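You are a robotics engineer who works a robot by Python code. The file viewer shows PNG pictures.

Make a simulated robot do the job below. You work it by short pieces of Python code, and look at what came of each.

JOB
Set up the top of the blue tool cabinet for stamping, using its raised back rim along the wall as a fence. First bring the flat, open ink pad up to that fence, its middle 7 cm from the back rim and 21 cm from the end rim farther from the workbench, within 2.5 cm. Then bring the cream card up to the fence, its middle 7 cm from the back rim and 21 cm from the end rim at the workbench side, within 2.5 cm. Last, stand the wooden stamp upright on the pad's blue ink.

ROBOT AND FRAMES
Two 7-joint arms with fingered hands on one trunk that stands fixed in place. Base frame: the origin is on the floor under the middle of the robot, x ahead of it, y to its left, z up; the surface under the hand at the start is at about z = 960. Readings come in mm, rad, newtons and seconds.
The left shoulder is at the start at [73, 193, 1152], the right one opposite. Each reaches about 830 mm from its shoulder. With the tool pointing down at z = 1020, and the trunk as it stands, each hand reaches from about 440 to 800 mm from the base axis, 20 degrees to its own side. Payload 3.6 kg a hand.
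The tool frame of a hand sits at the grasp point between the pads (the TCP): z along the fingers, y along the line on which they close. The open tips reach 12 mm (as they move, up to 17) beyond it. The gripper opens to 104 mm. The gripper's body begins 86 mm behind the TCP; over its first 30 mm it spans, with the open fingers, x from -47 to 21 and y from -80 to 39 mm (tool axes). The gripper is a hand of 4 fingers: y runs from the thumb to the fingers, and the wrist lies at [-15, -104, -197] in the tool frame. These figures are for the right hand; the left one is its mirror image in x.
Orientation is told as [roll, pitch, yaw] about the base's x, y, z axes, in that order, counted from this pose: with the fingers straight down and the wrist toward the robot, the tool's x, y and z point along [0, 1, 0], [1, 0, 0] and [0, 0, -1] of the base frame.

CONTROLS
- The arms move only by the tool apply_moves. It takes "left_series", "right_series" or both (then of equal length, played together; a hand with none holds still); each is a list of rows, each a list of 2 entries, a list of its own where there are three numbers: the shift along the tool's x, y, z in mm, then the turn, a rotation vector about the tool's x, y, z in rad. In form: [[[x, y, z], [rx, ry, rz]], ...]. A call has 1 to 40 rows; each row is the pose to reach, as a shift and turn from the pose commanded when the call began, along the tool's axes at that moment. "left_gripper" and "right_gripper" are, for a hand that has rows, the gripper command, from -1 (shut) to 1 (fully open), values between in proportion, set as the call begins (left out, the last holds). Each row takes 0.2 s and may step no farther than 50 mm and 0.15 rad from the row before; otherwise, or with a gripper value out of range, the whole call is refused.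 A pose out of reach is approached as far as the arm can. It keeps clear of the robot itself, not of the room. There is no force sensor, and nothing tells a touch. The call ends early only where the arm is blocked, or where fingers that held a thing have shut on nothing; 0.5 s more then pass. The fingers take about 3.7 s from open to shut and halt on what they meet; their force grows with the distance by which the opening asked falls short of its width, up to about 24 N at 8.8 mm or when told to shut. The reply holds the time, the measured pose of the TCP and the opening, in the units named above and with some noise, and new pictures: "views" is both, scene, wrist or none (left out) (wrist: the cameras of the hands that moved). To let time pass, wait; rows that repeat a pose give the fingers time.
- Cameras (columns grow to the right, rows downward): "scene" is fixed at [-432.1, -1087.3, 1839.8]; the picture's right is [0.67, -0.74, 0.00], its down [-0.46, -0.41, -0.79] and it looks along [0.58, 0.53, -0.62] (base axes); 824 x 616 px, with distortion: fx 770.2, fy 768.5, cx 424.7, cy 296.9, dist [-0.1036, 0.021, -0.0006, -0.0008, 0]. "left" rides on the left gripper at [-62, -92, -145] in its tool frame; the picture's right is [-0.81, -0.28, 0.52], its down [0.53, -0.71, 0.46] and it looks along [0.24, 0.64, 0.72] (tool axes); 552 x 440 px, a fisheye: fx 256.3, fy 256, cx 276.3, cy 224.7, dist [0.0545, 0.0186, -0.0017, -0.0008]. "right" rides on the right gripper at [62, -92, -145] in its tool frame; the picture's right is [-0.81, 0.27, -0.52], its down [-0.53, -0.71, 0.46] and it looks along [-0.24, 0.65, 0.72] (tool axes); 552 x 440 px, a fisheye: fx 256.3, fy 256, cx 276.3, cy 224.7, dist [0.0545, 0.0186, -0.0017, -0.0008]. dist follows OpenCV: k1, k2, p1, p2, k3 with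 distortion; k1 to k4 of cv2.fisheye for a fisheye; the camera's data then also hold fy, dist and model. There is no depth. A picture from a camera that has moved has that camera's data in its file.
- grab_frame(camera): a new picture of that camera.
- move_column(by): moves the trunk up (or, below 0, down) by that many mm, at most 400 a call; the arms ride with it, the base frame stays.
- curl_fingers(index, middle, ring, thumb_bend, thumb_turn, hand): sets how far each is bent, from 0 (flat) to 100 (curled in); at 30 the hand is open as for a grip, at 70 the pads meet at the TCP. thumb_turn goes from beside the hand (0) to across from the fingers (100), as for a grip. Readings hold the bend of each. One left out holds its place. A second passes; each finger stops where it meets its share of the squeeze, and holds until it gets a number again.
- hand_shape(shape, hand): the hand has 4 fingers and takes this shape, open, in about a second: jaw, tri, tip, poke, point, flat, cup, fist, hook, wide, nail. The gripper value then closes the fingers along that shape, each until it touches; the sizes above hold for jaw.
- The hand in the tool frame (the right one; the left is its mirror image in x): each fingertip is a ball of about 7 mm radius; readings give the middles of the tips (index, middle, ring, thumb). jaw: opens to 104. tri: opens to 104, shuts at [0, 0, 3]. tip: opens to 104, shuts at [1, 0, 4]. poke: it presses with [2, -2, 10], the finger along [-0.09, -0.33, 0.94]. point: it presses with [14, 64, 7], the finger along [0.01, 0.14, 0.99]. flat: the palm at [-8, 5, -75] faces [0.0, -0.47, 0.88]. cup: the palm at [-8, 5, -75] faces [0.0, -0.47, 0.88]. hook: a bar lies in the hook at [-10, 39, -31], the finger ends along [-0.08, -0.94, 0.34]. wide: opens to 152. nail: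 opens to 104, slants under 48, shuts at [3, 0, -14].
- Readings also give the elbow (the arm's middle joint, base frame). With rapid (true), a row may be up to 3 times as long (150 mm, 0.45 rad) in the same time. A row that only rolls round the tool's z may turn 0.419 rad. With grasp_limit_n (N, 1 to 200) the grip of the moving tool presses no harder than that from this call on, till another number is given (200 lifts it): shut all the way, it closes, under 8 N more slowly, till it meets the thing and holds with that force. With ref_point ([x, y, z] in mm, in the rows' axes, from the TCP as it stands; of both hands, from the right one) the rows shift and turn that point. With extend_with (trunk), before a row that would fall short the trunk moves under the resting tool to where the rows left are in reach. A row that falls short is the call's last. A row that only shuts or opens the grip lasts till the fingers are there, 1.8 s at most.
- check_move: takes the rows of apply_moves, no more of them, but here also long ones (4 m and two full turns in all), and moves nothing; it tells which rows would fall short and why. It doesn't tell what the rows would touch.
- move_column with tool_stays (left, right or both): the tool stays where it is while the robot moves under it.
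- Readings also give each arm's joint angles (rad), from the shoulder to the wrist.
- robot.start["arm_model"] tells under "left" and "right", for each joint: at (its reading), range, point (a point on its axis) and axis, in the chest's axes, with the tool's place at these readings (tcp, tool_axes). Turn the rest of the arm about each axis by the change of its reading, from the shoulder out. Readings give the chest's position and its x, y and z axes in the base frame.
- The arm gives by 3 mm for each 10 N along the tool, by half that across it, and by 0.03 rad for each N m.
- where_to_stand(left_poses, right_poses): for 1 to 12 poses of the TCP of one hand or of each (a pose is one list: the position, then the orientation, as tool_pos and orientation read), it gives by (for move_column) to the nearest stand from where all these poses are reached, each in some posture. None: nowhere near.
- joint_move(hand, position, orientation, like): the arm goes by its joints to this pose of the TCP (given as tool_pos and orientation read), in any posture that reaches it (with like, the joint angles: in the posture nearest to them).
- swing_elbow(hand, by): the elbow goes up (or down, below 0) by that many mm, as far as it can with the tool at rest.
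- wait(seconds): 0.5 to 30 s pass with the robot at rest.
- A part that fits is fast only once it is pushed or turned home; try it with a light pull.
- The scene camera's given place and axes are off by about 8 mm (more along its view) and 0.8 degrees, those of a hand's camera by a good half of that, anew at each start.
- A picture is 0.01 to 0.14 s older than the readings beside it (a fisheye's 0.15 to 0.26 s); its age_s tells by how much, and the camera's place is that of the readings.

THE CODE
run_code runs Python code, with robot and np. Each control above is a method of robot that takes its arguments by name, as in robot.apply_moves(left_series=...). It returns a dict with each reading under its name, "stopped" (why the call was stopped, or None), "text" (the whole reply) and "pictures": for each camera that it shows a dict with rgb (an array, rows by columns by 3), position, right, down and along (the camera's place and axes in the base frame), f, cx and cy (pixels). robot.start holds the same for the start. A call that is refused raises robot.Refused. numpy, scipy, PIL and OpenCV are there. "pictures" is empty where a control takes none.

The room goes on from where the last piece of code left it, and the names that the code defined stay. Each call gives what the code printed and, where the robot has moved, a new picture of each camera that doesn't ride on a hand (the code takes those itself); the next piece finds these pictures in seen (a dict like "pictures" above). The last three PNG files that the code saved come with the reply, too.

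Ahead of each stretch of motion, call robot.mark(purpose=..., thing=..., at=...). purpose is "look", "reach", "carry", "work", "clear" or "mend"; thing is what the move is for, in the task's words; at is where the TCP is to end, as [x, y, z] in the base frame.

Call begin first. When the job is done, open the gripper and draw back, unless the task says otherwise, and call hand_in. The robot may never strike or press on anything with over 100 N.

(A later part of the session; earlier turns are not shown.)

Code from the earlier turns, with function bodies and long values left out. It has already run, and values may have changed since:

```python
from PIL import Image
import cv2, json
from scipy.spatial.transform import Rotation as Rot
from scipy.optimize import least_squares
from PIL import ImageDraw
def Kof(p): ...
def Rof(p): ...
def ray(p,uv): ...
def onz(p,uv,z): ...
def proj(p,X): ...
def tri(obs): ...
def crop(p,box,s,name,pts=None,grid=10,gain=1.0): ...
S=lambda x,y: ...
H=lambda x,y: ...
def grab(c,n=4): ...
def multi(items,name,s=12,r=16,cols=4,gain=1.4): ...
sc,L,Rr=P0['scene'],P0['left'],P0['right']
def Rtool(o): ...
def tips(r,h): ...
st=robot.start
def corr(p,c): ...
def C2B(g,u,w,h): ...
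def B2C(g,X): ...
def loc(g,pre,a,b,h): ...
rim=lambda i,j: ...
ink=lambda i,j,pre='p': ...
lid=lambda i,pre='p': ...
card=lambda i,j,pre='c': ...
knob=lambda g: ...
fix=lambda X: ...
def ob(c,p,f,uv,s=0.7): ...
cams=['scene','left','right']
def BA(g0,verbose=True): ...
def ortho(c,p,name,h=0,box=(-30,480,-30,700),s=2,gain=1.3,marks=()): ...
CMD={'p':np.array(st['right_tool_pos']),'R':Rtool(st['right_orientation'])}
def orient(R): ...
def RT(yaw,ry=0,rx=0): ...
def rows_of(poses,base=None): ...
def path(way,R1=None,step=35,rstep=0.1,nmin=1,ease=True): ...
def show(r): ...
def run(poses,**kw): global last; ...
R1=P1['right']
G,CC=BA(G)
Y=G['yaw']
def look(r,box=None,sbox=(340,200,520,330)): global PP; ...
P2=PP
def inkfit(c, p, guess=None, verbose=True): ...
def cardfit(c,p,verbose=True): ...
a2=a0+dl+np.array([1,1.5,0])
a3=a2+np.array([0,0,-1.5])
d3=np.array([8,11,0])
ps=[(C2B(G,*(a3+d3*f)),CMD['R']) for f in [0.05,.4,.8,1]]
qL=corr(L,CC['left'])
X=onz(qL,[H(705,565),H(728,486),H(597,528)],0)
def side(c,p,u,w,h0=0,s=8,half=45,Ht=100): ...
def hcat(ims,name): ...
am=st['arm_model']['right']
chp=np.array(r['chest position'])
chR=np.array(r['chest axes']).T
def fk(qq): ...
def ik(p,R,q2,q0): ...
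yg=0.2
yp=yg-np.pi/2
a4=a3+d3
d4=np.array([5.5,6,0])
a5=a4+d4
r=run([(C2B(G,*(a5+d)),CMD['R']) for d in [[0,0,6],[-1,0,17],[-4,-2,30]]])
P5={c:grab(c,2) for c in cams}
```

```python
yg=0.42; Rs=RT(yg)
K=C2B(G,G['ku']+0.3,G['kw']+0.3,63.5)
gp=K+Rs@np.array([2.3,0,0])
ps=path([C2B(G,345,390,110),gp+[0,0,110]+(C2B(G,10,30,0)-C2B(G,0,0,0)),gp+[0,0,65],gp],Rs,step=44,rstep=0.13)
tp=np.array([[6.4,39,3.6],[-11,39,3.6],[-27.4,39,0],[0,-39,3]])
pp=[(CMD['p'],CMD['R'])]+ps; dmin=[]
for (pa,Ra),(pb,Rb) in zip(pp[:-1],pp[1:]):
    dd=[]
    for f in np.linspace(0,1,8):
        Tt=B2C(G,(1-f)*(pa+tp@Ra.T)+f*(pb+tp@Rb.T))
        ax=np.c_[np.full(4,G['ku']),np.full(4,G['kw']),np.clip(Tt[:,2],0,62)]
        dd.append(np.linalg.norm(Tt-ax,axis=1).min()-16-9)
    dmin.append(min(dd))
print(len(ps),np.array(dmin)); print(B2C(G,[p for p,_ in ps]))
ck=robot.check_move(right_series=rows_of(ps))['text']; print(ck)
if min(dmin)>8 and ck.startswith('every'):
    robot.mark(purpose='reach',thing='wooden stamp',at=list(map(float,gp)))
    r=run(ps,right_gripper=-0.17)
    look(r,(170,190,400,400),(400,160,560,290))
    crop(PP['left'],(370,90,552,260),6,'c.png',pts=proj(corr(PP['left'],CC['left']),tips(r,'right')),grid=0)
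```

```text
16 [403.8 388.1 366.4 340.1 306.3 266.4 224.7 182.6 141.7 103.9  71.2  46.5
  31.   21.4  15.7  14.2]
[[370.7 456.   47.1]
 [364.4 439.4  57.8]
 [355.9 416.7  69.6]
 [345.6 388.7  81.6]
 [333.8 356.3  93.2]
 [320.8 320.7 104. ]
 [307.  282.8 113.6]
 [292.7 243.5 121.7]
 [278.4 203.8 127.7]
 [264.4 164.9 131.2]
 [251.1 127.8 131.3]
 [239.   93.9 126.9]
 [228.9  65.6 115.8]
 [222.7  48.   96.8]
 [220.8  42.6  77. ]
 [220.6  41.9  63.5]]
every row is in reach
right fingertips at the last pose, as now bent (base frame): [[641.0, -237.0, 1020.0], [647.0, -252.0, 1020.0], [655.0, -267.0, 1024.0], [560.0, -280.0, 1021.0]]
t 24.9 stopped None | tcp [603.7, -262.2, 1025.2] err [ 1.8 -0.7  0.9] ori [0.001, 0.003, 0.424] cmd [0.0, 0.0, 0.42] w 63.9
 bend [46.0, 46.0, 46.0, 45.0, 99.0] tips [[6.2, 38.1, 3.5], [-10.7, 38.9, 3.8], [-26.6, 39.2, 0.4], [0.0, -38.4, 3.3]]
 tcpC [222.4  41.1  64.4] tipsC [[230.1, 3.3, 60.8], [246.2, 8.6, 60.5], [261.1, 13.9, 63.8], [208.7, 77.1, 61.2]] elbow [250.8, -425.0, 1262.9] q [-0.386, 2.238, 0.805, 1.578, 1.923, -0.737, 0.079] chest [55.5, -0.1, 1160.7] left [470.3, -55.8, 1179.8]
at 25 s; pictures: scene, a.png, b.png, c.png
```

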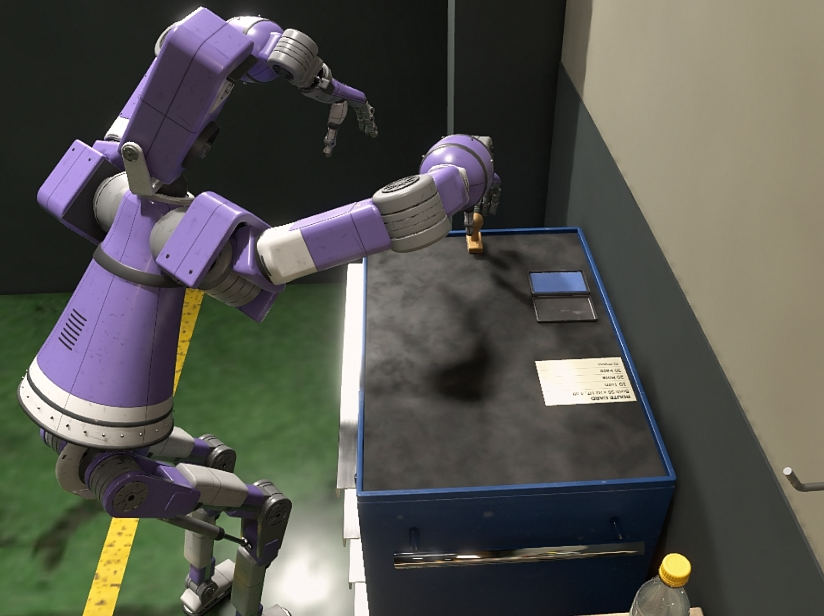

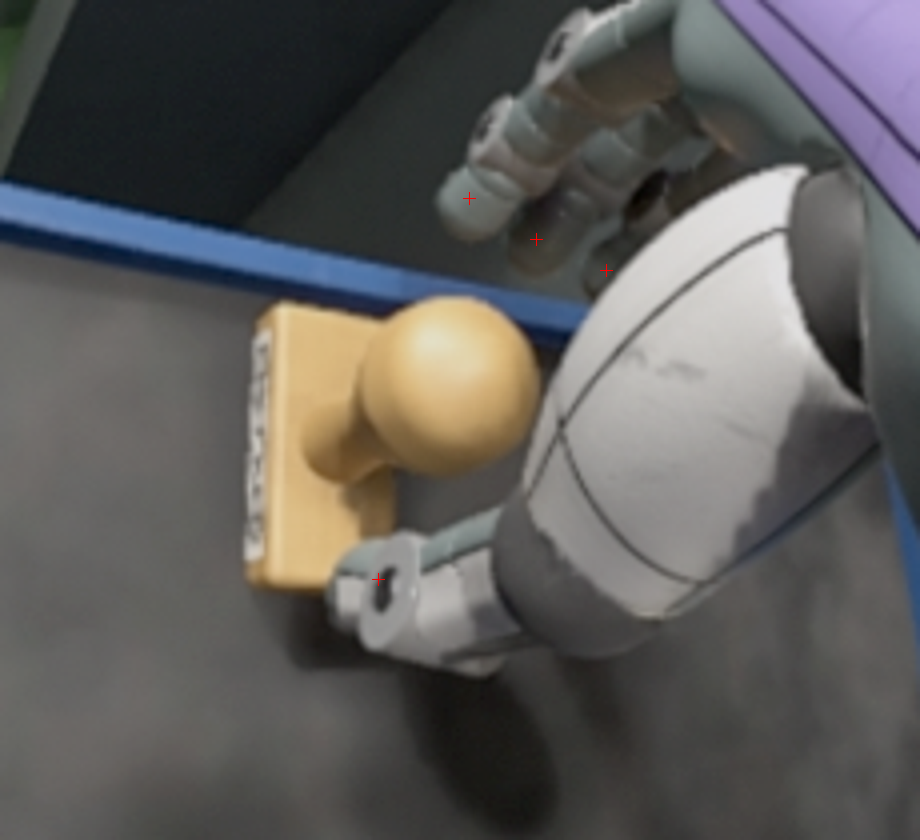

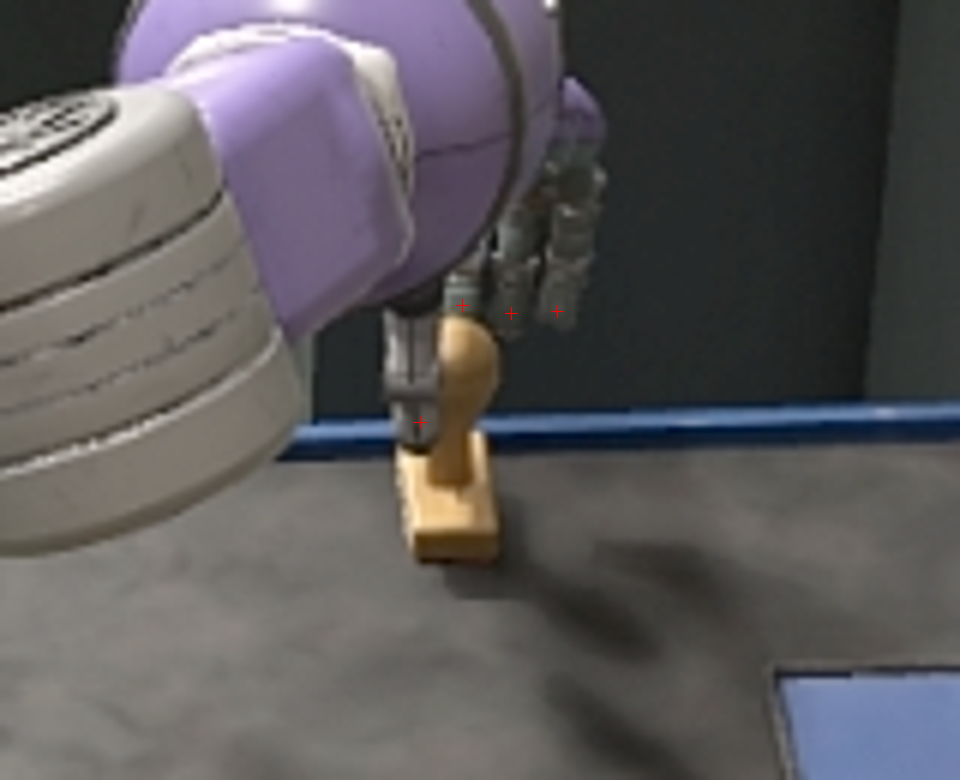

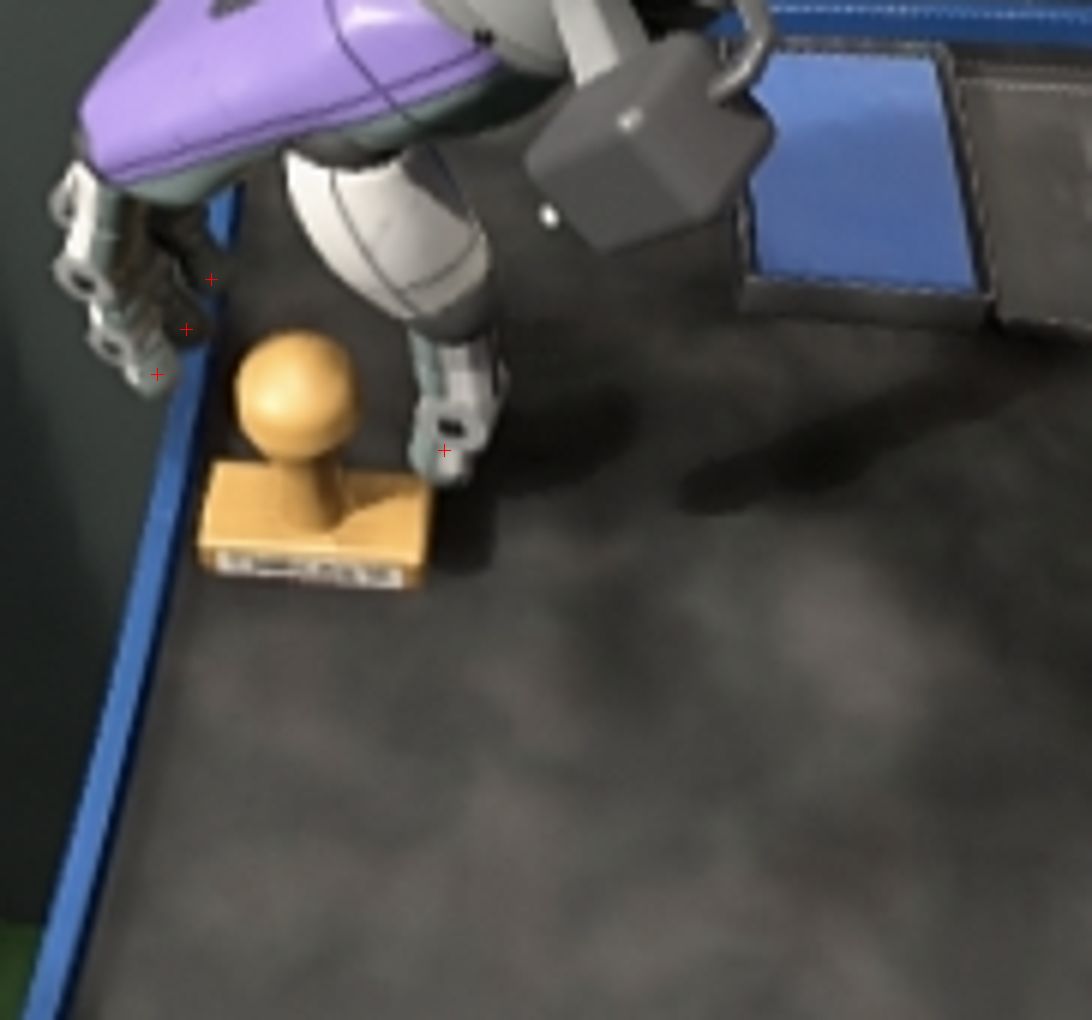

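```python
P6=PP; r6=r
Q={c:corr(PP[c],CC[c]) for c in cams}
X,e=tri([(Q['right'],(170+451/4-.5,190+387/4-.5)),(Q['left'],(370+297/6-.5,90+395/6-.5)),(Q['scene'],(474.7,220))])
print(B2C(G,X),e,'in tool',Rtool(r['right_orientation']).T@(X-np.array(r['right_tool_pos'])))
X=onz(Q['right'],[(170+451/4-.5,190+387/4-.5)],G['z']+61)[0]
print(B2C(G,X),'in tool',Rtool(r['right_orientation']).T@(X-np.array(r['right_tool_pos'])))
inkfit('scene',PP['scene']); cardfit('scene',PP['scene'])
ortho('scene',PP['scene'],'a.png');
```

```text
[222.9  41.5  61.9] [array([-0.4, -2. ]), array([0.9, 0.2]), array([ 0.3, -0.1])] in tool [-0.7 -0.1  2.5]
[223.8  42.6  61. ] in tool [-1.9 -0.8  3.4]
scene ink centre u,w 366.8 193.5 size 62.7 99.1 ang 1.1 centroid 367.2 193.6
scene card centre u,w 364.5 450.5 size 148.0 107.0 ang 90.0
at 25 s; pictures: a.png
```

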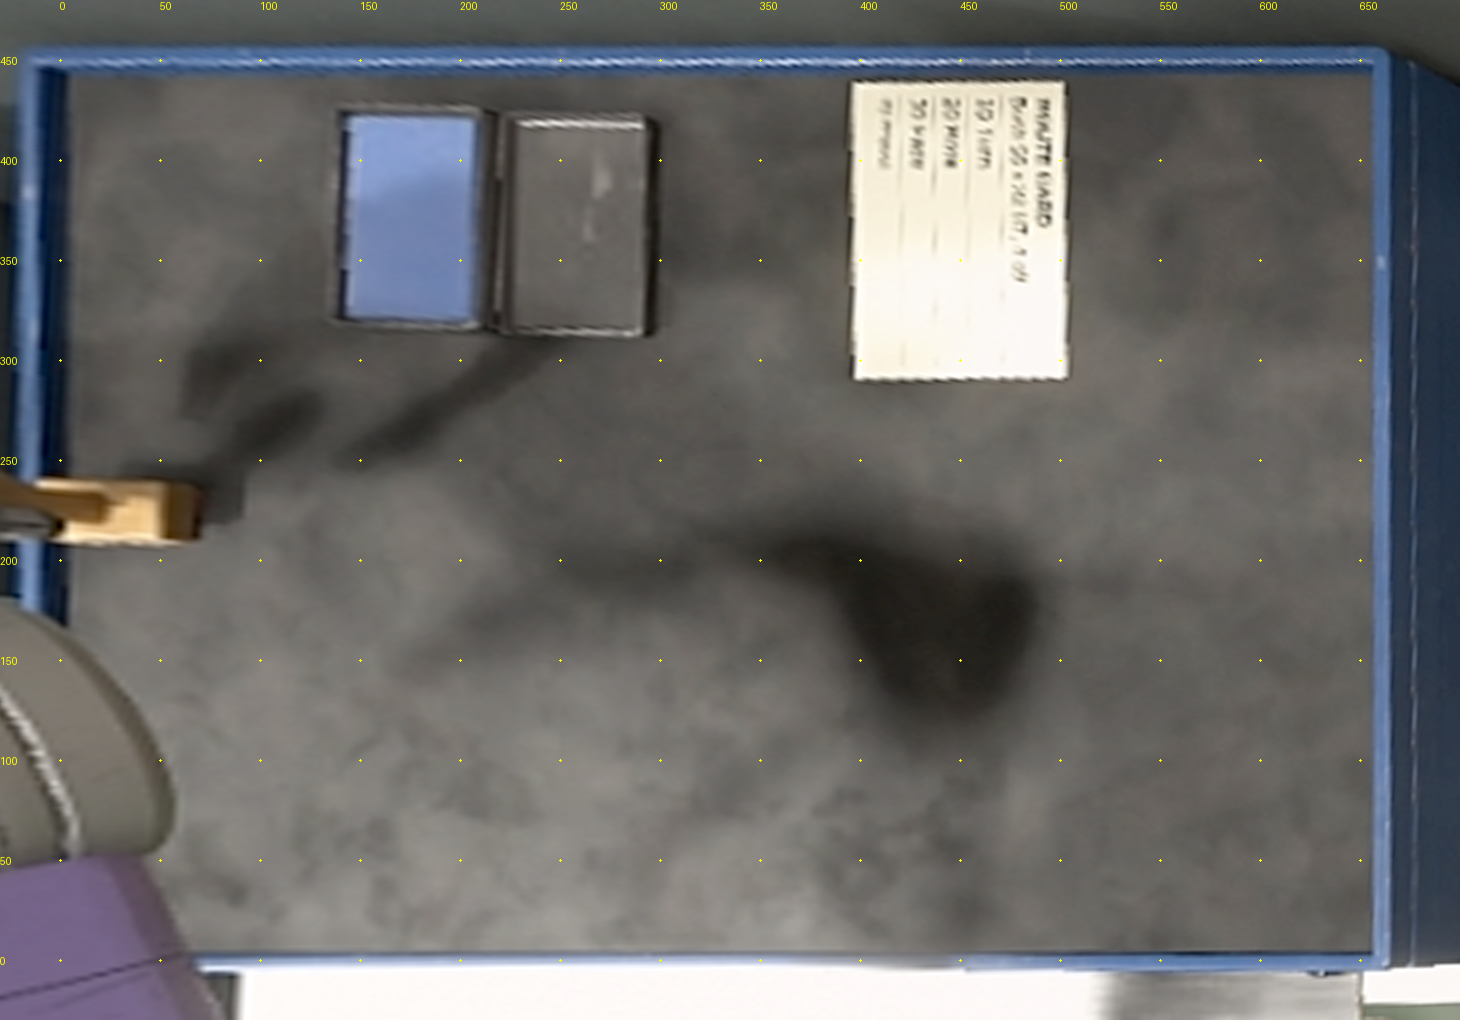

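```python
r=run([(CMD['p'],CMD['R'])],right_gripper=-1,grasp_limit_n=8)
look(r,(170,190,400,400),(400,160,560,290))
crop(PP['left'],(370,90,552,260),6,'c.png',pts=proj(corr(PP['left'],CC['left']),tips(r,'right')),grid=0)
```

```text
t 27.2 stopped None | tcp [603.4, -262.4, 1025.3] err [ 1.5 -0.9  1. ] ori [0.0, 0.004, 0.422] cmd [0.0, 0.0, 0.42] w 23.3
 bend [62.0, 62.0, 67.0, 59.0, 100.0] tips [[5.7, 18.0, 4.7], [-11.2, 18.1, 3.4], [-27.4, 12.3, -0.5], [-0.7, -22.2, 3.3]]
 tcpC [222.3  41.5  64.5] tipsC [[223.4, 22.7, 59.7], [239.2, 28.6, 61.0], [252.3, 39.8, 64.9], [215.0, 62.5, 61.3]] elbow [249.0, -420.3, 1266.3] q [-0.384, 2.236, 0.805, 1.58, 1.922, -0.737, 0.08] chest [55.5, -0.1, 1160.7] left [470.2, -55.8, 1179.8]
at 27 s; pictures: scene, a.png, b.png, c.png
```

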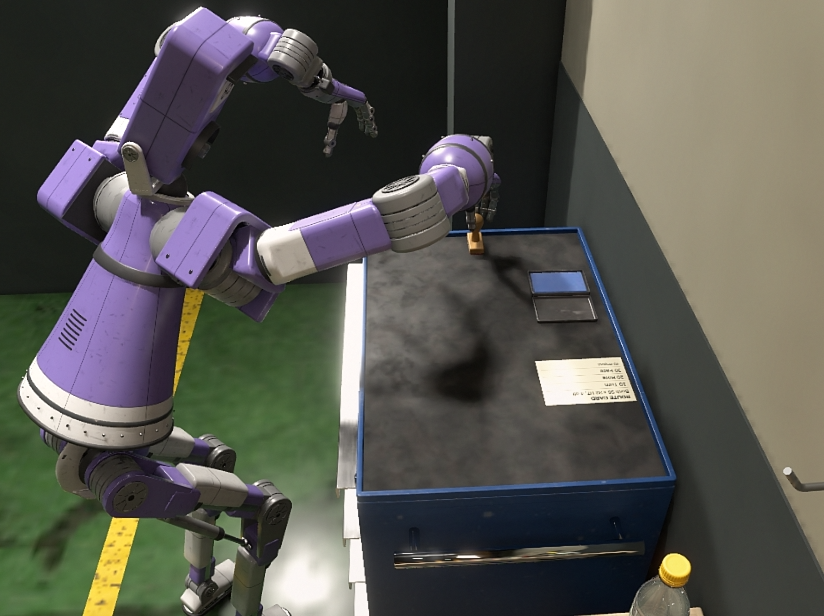

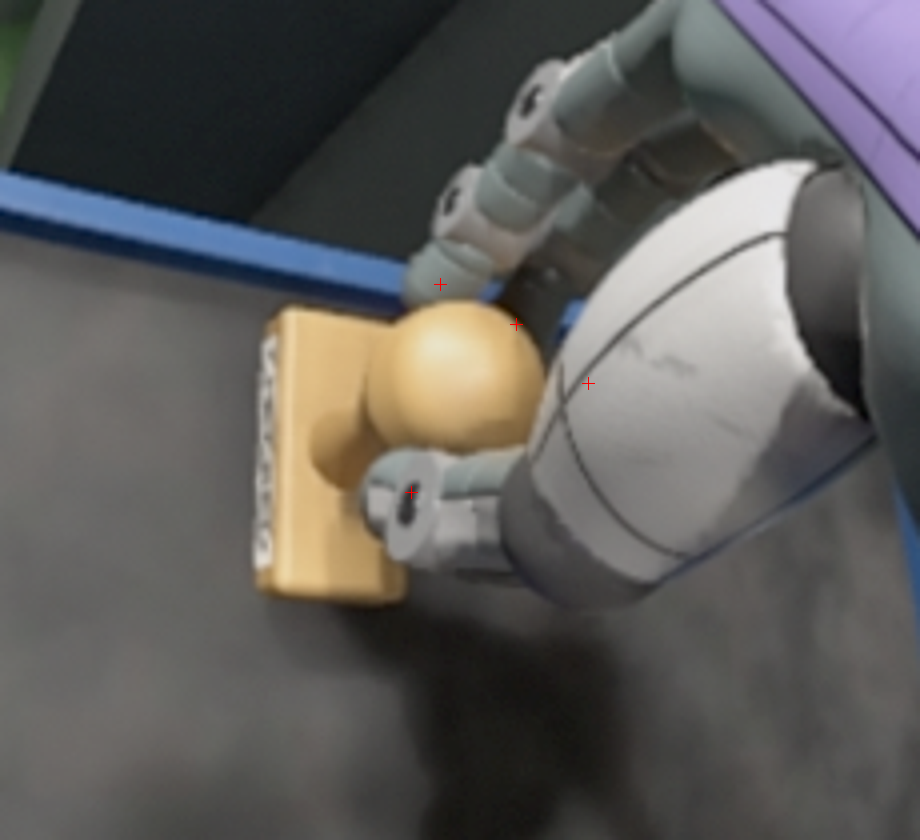

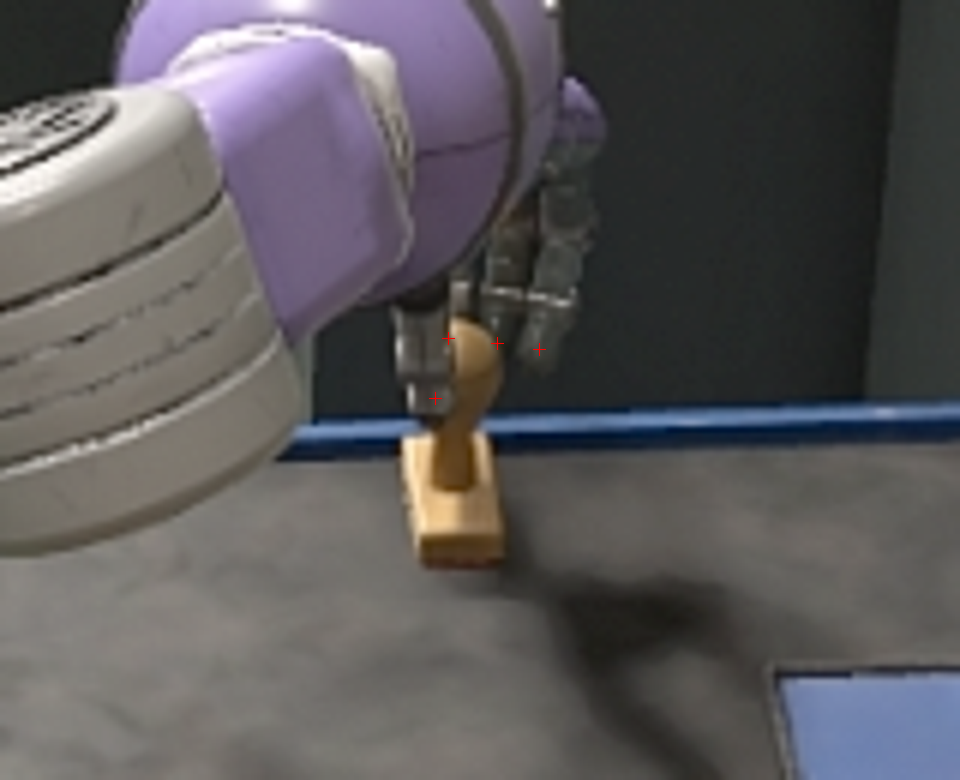

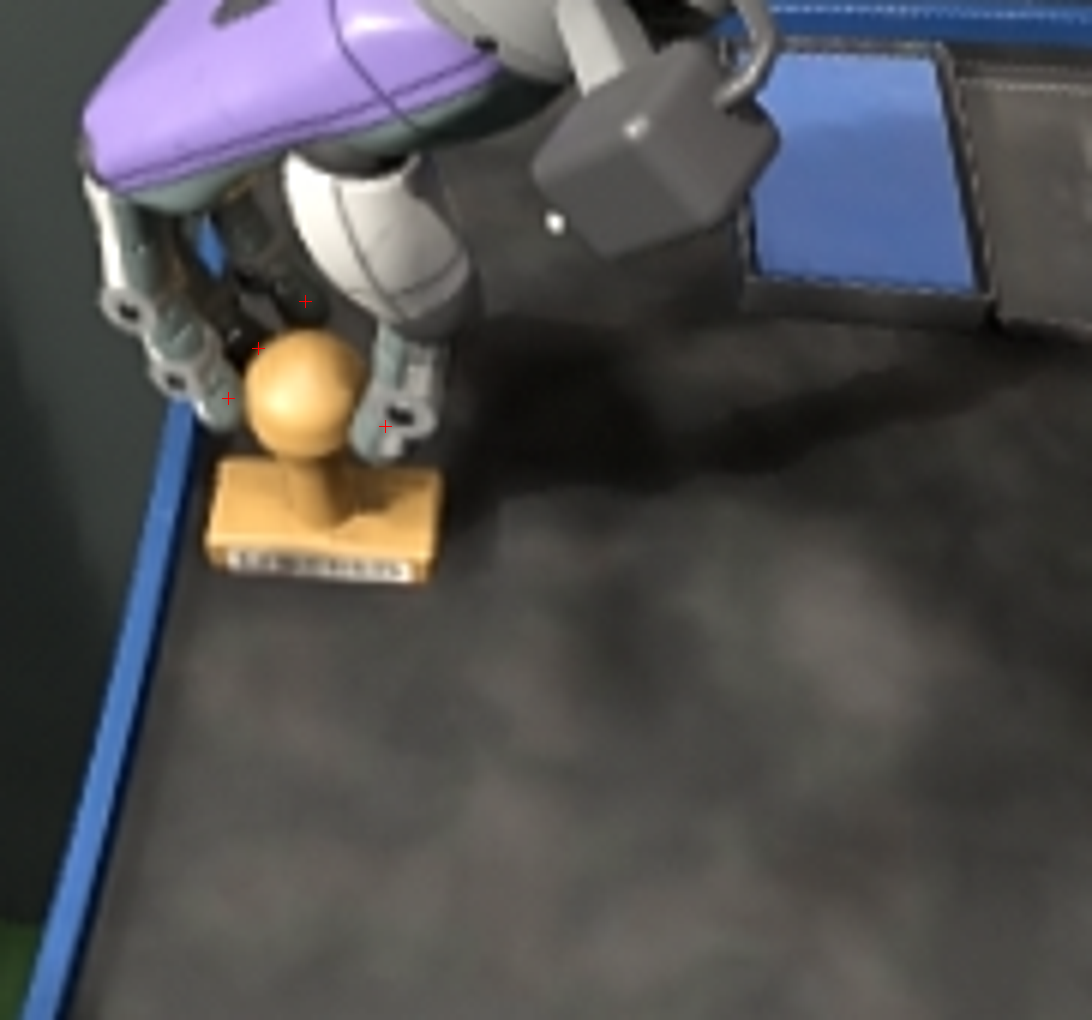

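```python
P7=PP; r7=r
Rp=RT(yg-np.pi/2)
pl=C2B(G,367,193.5,63.5+28)+Rp@np.array([2.5,2,0])
ps=path([CMD['p']+[0,0,60],pl+[0,0,45],pl],Rp,step=32,rstep=0.135)
print(len(ps)); print(B2C(G,[p for p,_ in ps]))
ck=robot.check_move(right_series=rows_of(ps))['text']; print(ck)
if ck.startswith('every'):
    robot.mark(purpose='carry',thing='wooden stamp',at=list(map(float,pl-[0,0,15])))
    r=run(ps)
    look(r,(150,170,430,420),(480,190,640,340))
    crop(PP['left'],(430,30,552,170),7,'c.png',grid=0)
```

```text
16
[[221.2  42.5  69.9]
 [224.1  45.5  78.9]
 [230.4  51.8  88.2]
 [239.6  61.   96.5]
 [250.8  72.3 103.5]
 [263.6  85.1 109.1]
 [277.3  98.9 113.4]
 [291.5 113.2 116.3]
 [305.9 127.6 118. ]
 [319.9 141.8 118.3]
 [333.2 155.2 117.3]
 [345.4 167.4 114.9]
 [355.9 177.9 110.8]
 [364.  186.1 105. ]
 [368.7 190.8  97.7]
 [369.8 191.9  91.5]]
every row is in reach
right fingertips at the last pose, as now bent (base frame): [[615.0, -486.0, 1048.0], [599.0, -493.0, 1048.0], [582.0, -494.0, 1052.0], [593.0, -452.0, 1049.0]]
t 30.8 stopped None | tcp [601.9, -471.2, 1052.0] err [ 0.3  1.8 -0.3] ori [0.002, 0.001, -1.146] cmd [0.0, 0.0, -1.151] w 23.4
 bend [62.0, 62.0, 67.0, 59.0, 100.0] tips [[5.7, 18.0, 4.7], [-11.2, 18.1, 3.4], [-27.4, 12.3, -0.5], [-0.7, -22.2, 3.3]]
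 tcpC [368.7 190.4  91.2] tipsC [[387.5, 191.5, 86.5], [381.6, 207.3, 87.8], [370.5, 220.4, 91.6], [347.7, 183.2, 87.9]] elbow [260.9, -397.5, 1298.6] q [-0.288, 2.384, 0.501, 1.265, 1.578, -1.21, 1.477] chest [55.4, -0.1, 1160.9] left [470.2, -55.7, 1179.9]
at 31 s; pictures: scene, a.png, b.png, c.png
```

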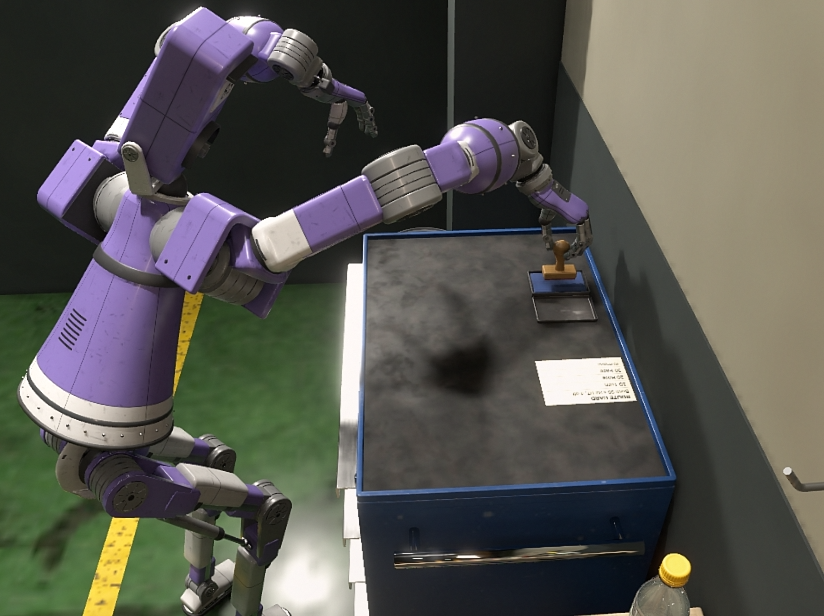

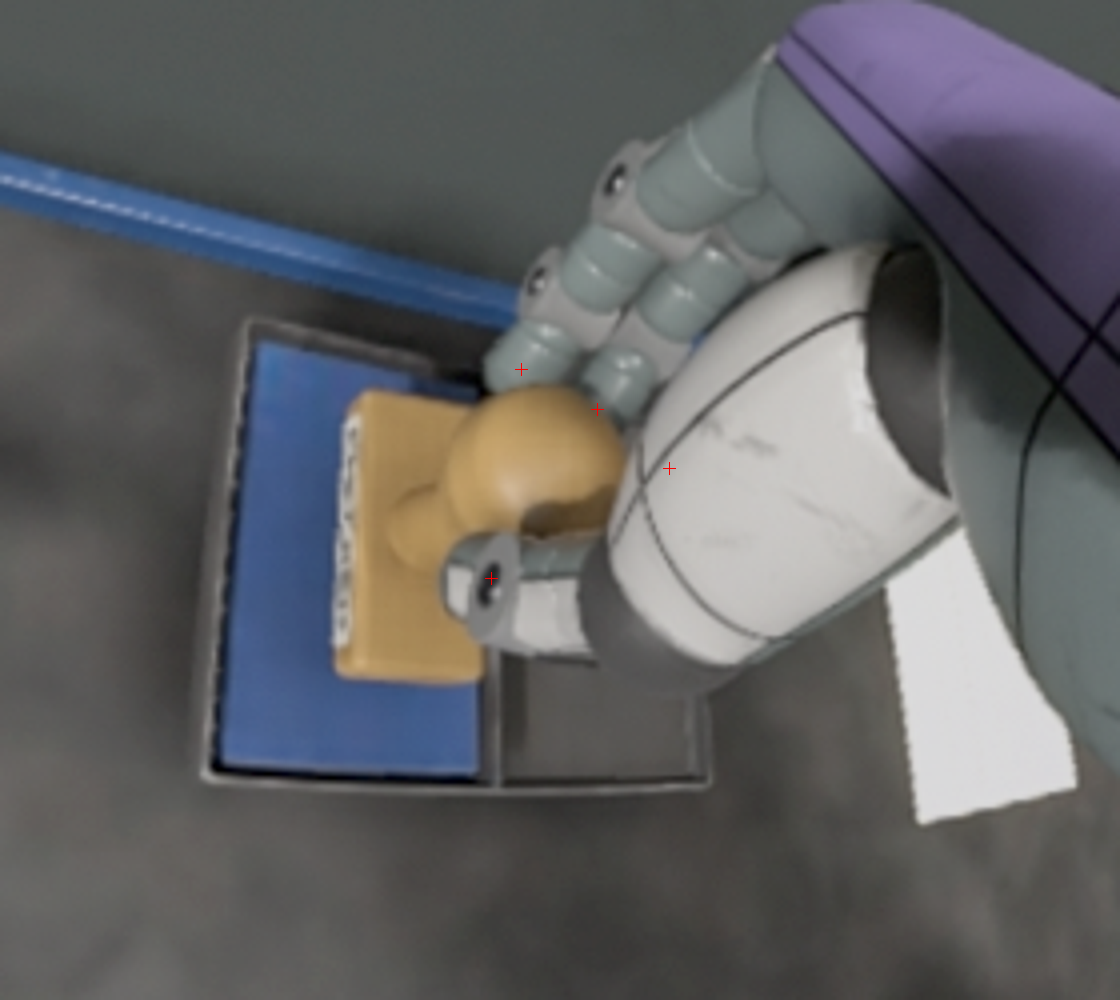

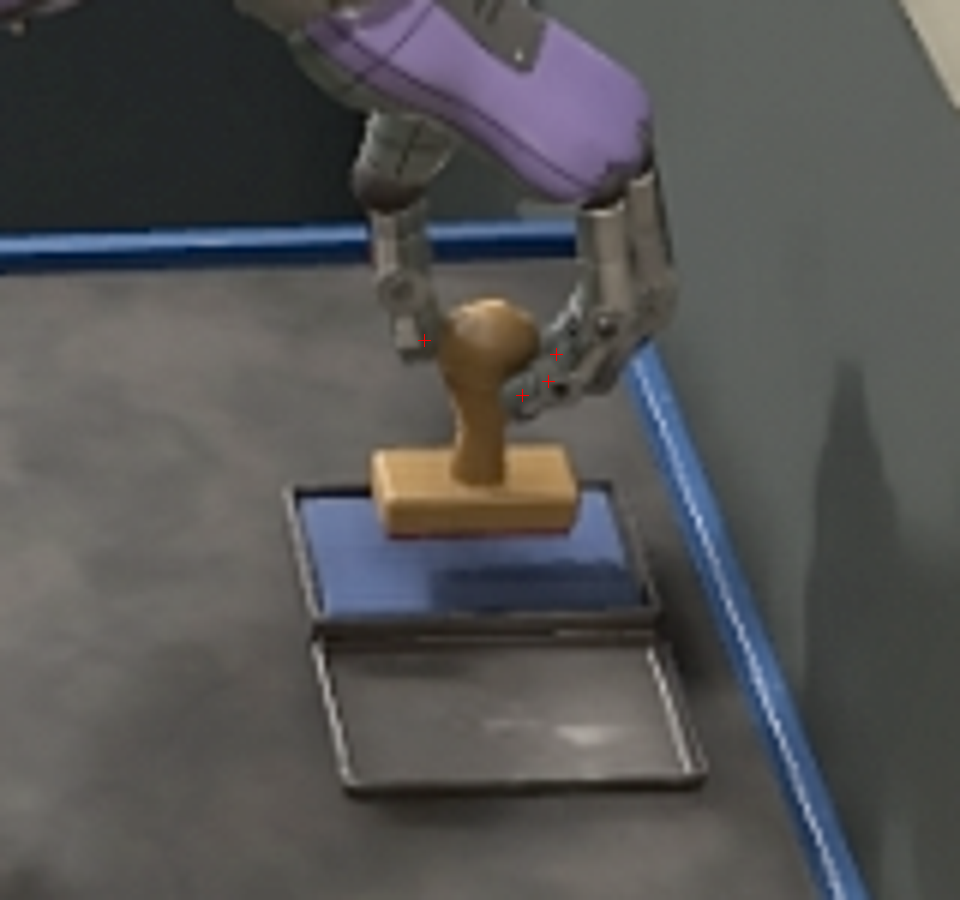

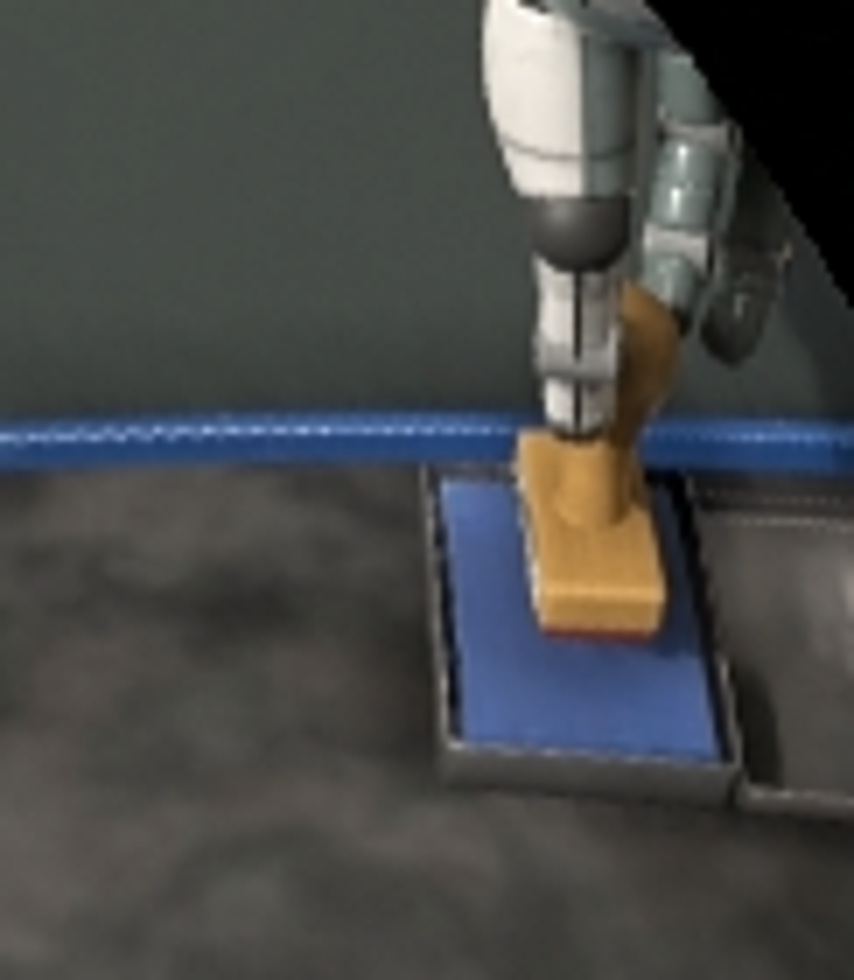

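```python
P8=PP
tgt=C2B(G,370,192.5,76.7)
r=run(path([tgt],nmin=4))
look(r,(150,170,430,420),(480,190,640,340))
crop(PP['left'],(430,30,552,170),7,'c.png',grid=0)
```

```text
t 32.1 stopped None | tcp [601.2, -472.5, 1038.4] err [-0.2  1.1  0.9] ori [0.002, 0.001, -1.146] cmd [0.0, 0.0, -1.151] w 23.4
 bend [62.0, 62.0, 67.0, 59.0, 100.0] tips [[5.7, 18.0, 4.7], [-11.2, 18.1, 3.4], [-27.4, 12.3, -0.5], [-0.7, -22.2, 3.3]]
 tcpC [369.1 191.8  77.6] tipsC [[387.9, 192.9, 72.9], [382.0, 208.7, 74.2], [370.9, 221.8, 78.0], [348.1, 184.6, 74.3]] elbow [259.7, -400.8, 1293.3] q [-0.304, 2.374, 0.49, 1.281, 1.562, -1.185, 1.501] chest [55.3, 0.0, 1160.9] left [470.1, -55.6, 1179.9]
at 32 s; pictures: scene, a.png, b.png, c.png
```

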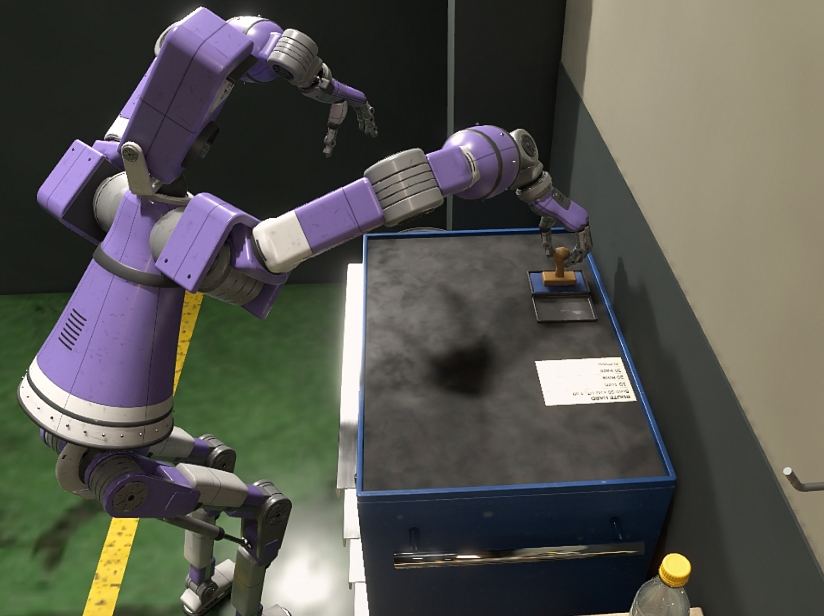

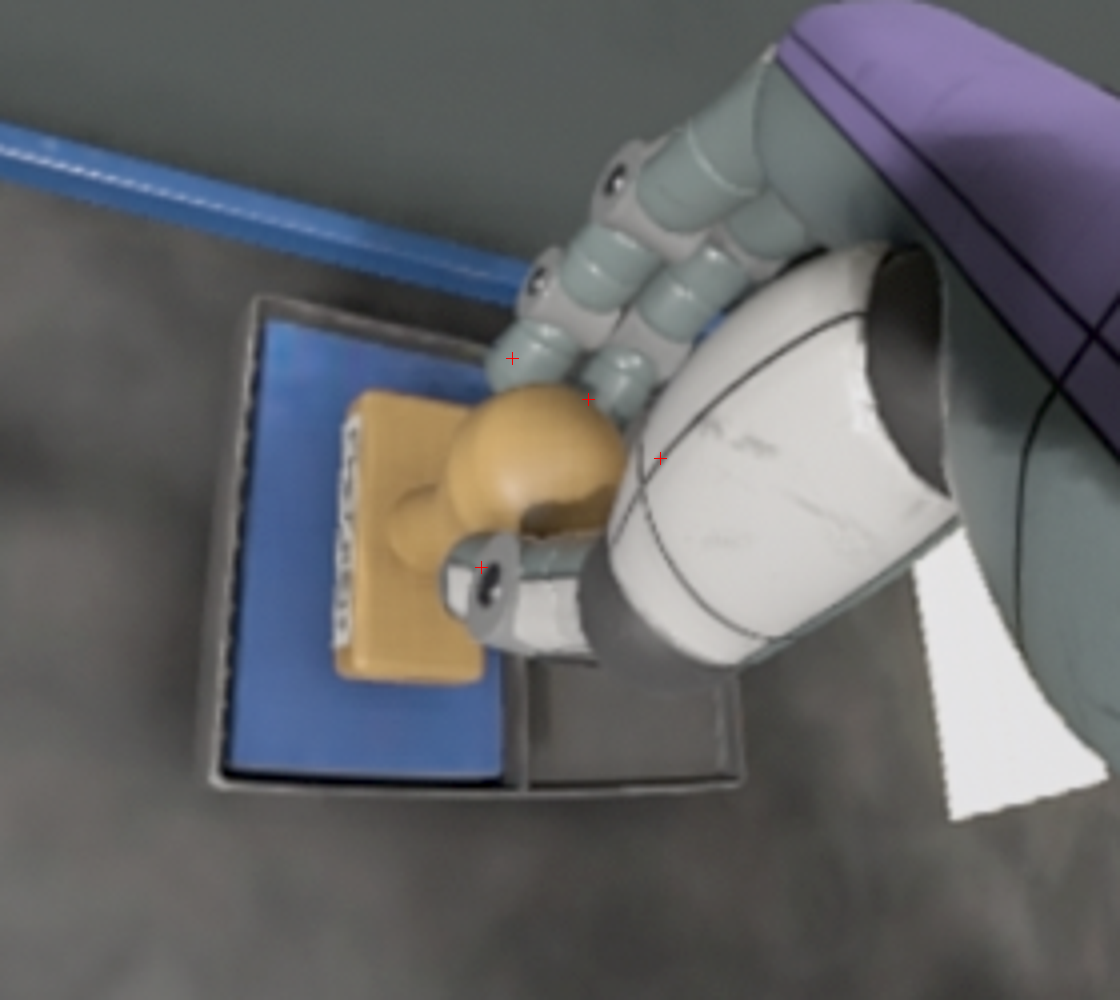

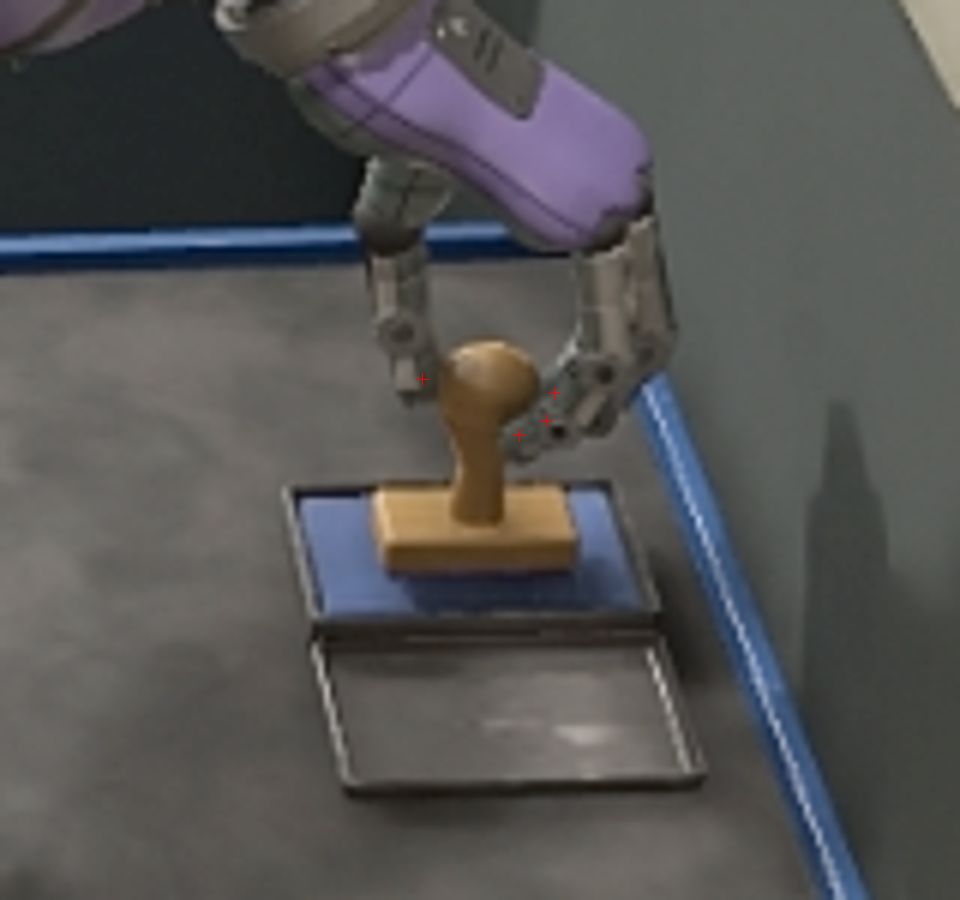

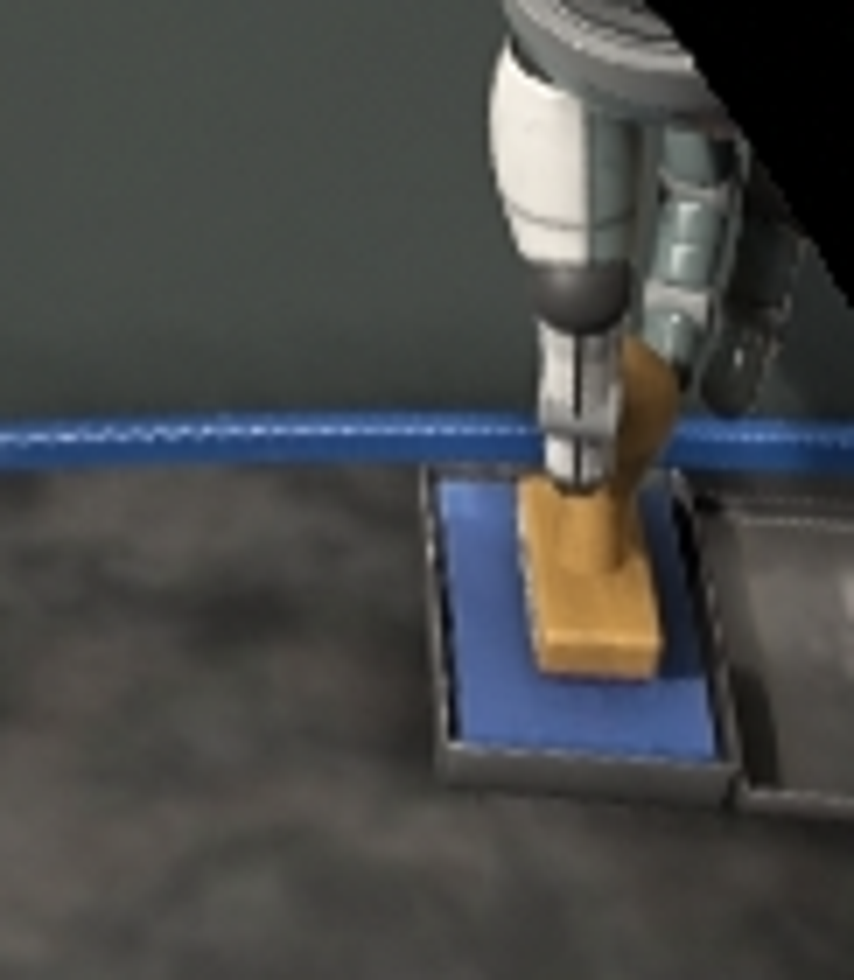

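```python
end=C2B(G,255,215,185)
ps=path([CMD['p']+[0,0,60],CMD['p']+[0,0,95],end],RT(-0.95),step=36)
print(B2C(G,[p for p,_ in ps])); print(robot.check_move(right_series=rows_of(ps))['text'])
robot.mark(purpose='clear',thing='wooden stamp',at=list(map(float,end)))
r=run([(CMD['p'],CMD['R'])],right_gripper=-0.05)
if r['right_gripper_width']>55:
    r=run(ps)
PP={c:grab(c,4) for c in cams}
inkfit('scene',PP['scene']); cardfit('scene',PP['scene'])
ortho('scene',PP['scene'],'a.png',h=0,box=(250,480,-30,700),s=2)
ortho('right',PP['right'],'b.png',h=G['ih'],box=(260,480,-20,350),s=4)
crop(PP['left'],(400,40,552,170),7,'c.png',grid=0)
```

```text
[[369.9 192.5  91.9]
 [368.  192.9 118.4]
 [355.3 195.4 148.7]
 [326.8 201.  168.8]
 [295.5 207.1 178.4]
 [269.8 212.1 183.1]
 [255.  215.  185. ]]
every row is in reach
right fingertips at the last pose, as now bent (base frame): [[519.0, -419.0, 1141.0], [505.0, -429.0, 1141.0], [489.0, -433.0, 1145.0], [491.0, -390.0, 1142.0]]
t 33.6 stopped None | tcp [600.5, -473.8, 1036.8] err [-0.9 -0.2 -0.7] ori [0.002, 0.001, -1.146] cmd [0.0, 0.0, -1.151] w 74.9
 bend [42.0, 42.0, 42.0, 41.0, 99.0] tips [[5.7, 43.2, 5.1], [-10.6, 43.2, 3.4], [-27.4, 43.3, 0.4], [-0.2, -44.9, 3.4]]
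 tcpC [369.5 193.2  76. ] tipsC [[411.9, 203.2, 70.9], [406.2, 218.5, 72.5], [400.3, 234.2, 75.5], [327.4, 177.5, 72.6]] elbow [261.6, -399.7, 1292.9] q [-0.304, 2.374, 0.49, 1.283, 1.56, -1.185, 1.501] chest [55.4, -0.1, 1160.9] left [470.2, -55.8, 1179.9]
t 35.4 stopped None | tcp [502.5, -405.8, 1146.1] err [-1.6  2.6  0.3] ori [0.004, -0.002, -0.953] cmd [0.0, 0.0, -0.95] w 75.2
 bend [42.0, 42.0, 42.0, 41.0, 99.0] tips [[5.7, 43.2, 5.1], [-10.6, 43.2, 3.4], [-27.4, 43.3, 0.4], [-0.2, -44.9, 3.4]]
 tcpC [252.1 214.3 185.3] tipsC [[295.7, 215.9, 180.3], [292.9, 232.0, 181.9], [290.2, 248.6, 184.9], [207.8, 206.9, 181.8]] elbow [157.9, -430.0, 1337.9] q [0.206, 2.231, 0.475, 1.765, 1.555, -1.431, 1.454] chest [55.2, -0.1, 1160.9] left [470.0, -55.8, 1179.9]
scene ink centre u,w 237.5 334.7 size 649.5 405.0 ang 0.0 centroid 342.3 157.6
scene card centre u,w 364.7 449.9 size 148.3 107.4 ang 89.6
at 35 s; pictures: scene, a.png, b.png, c.png
```

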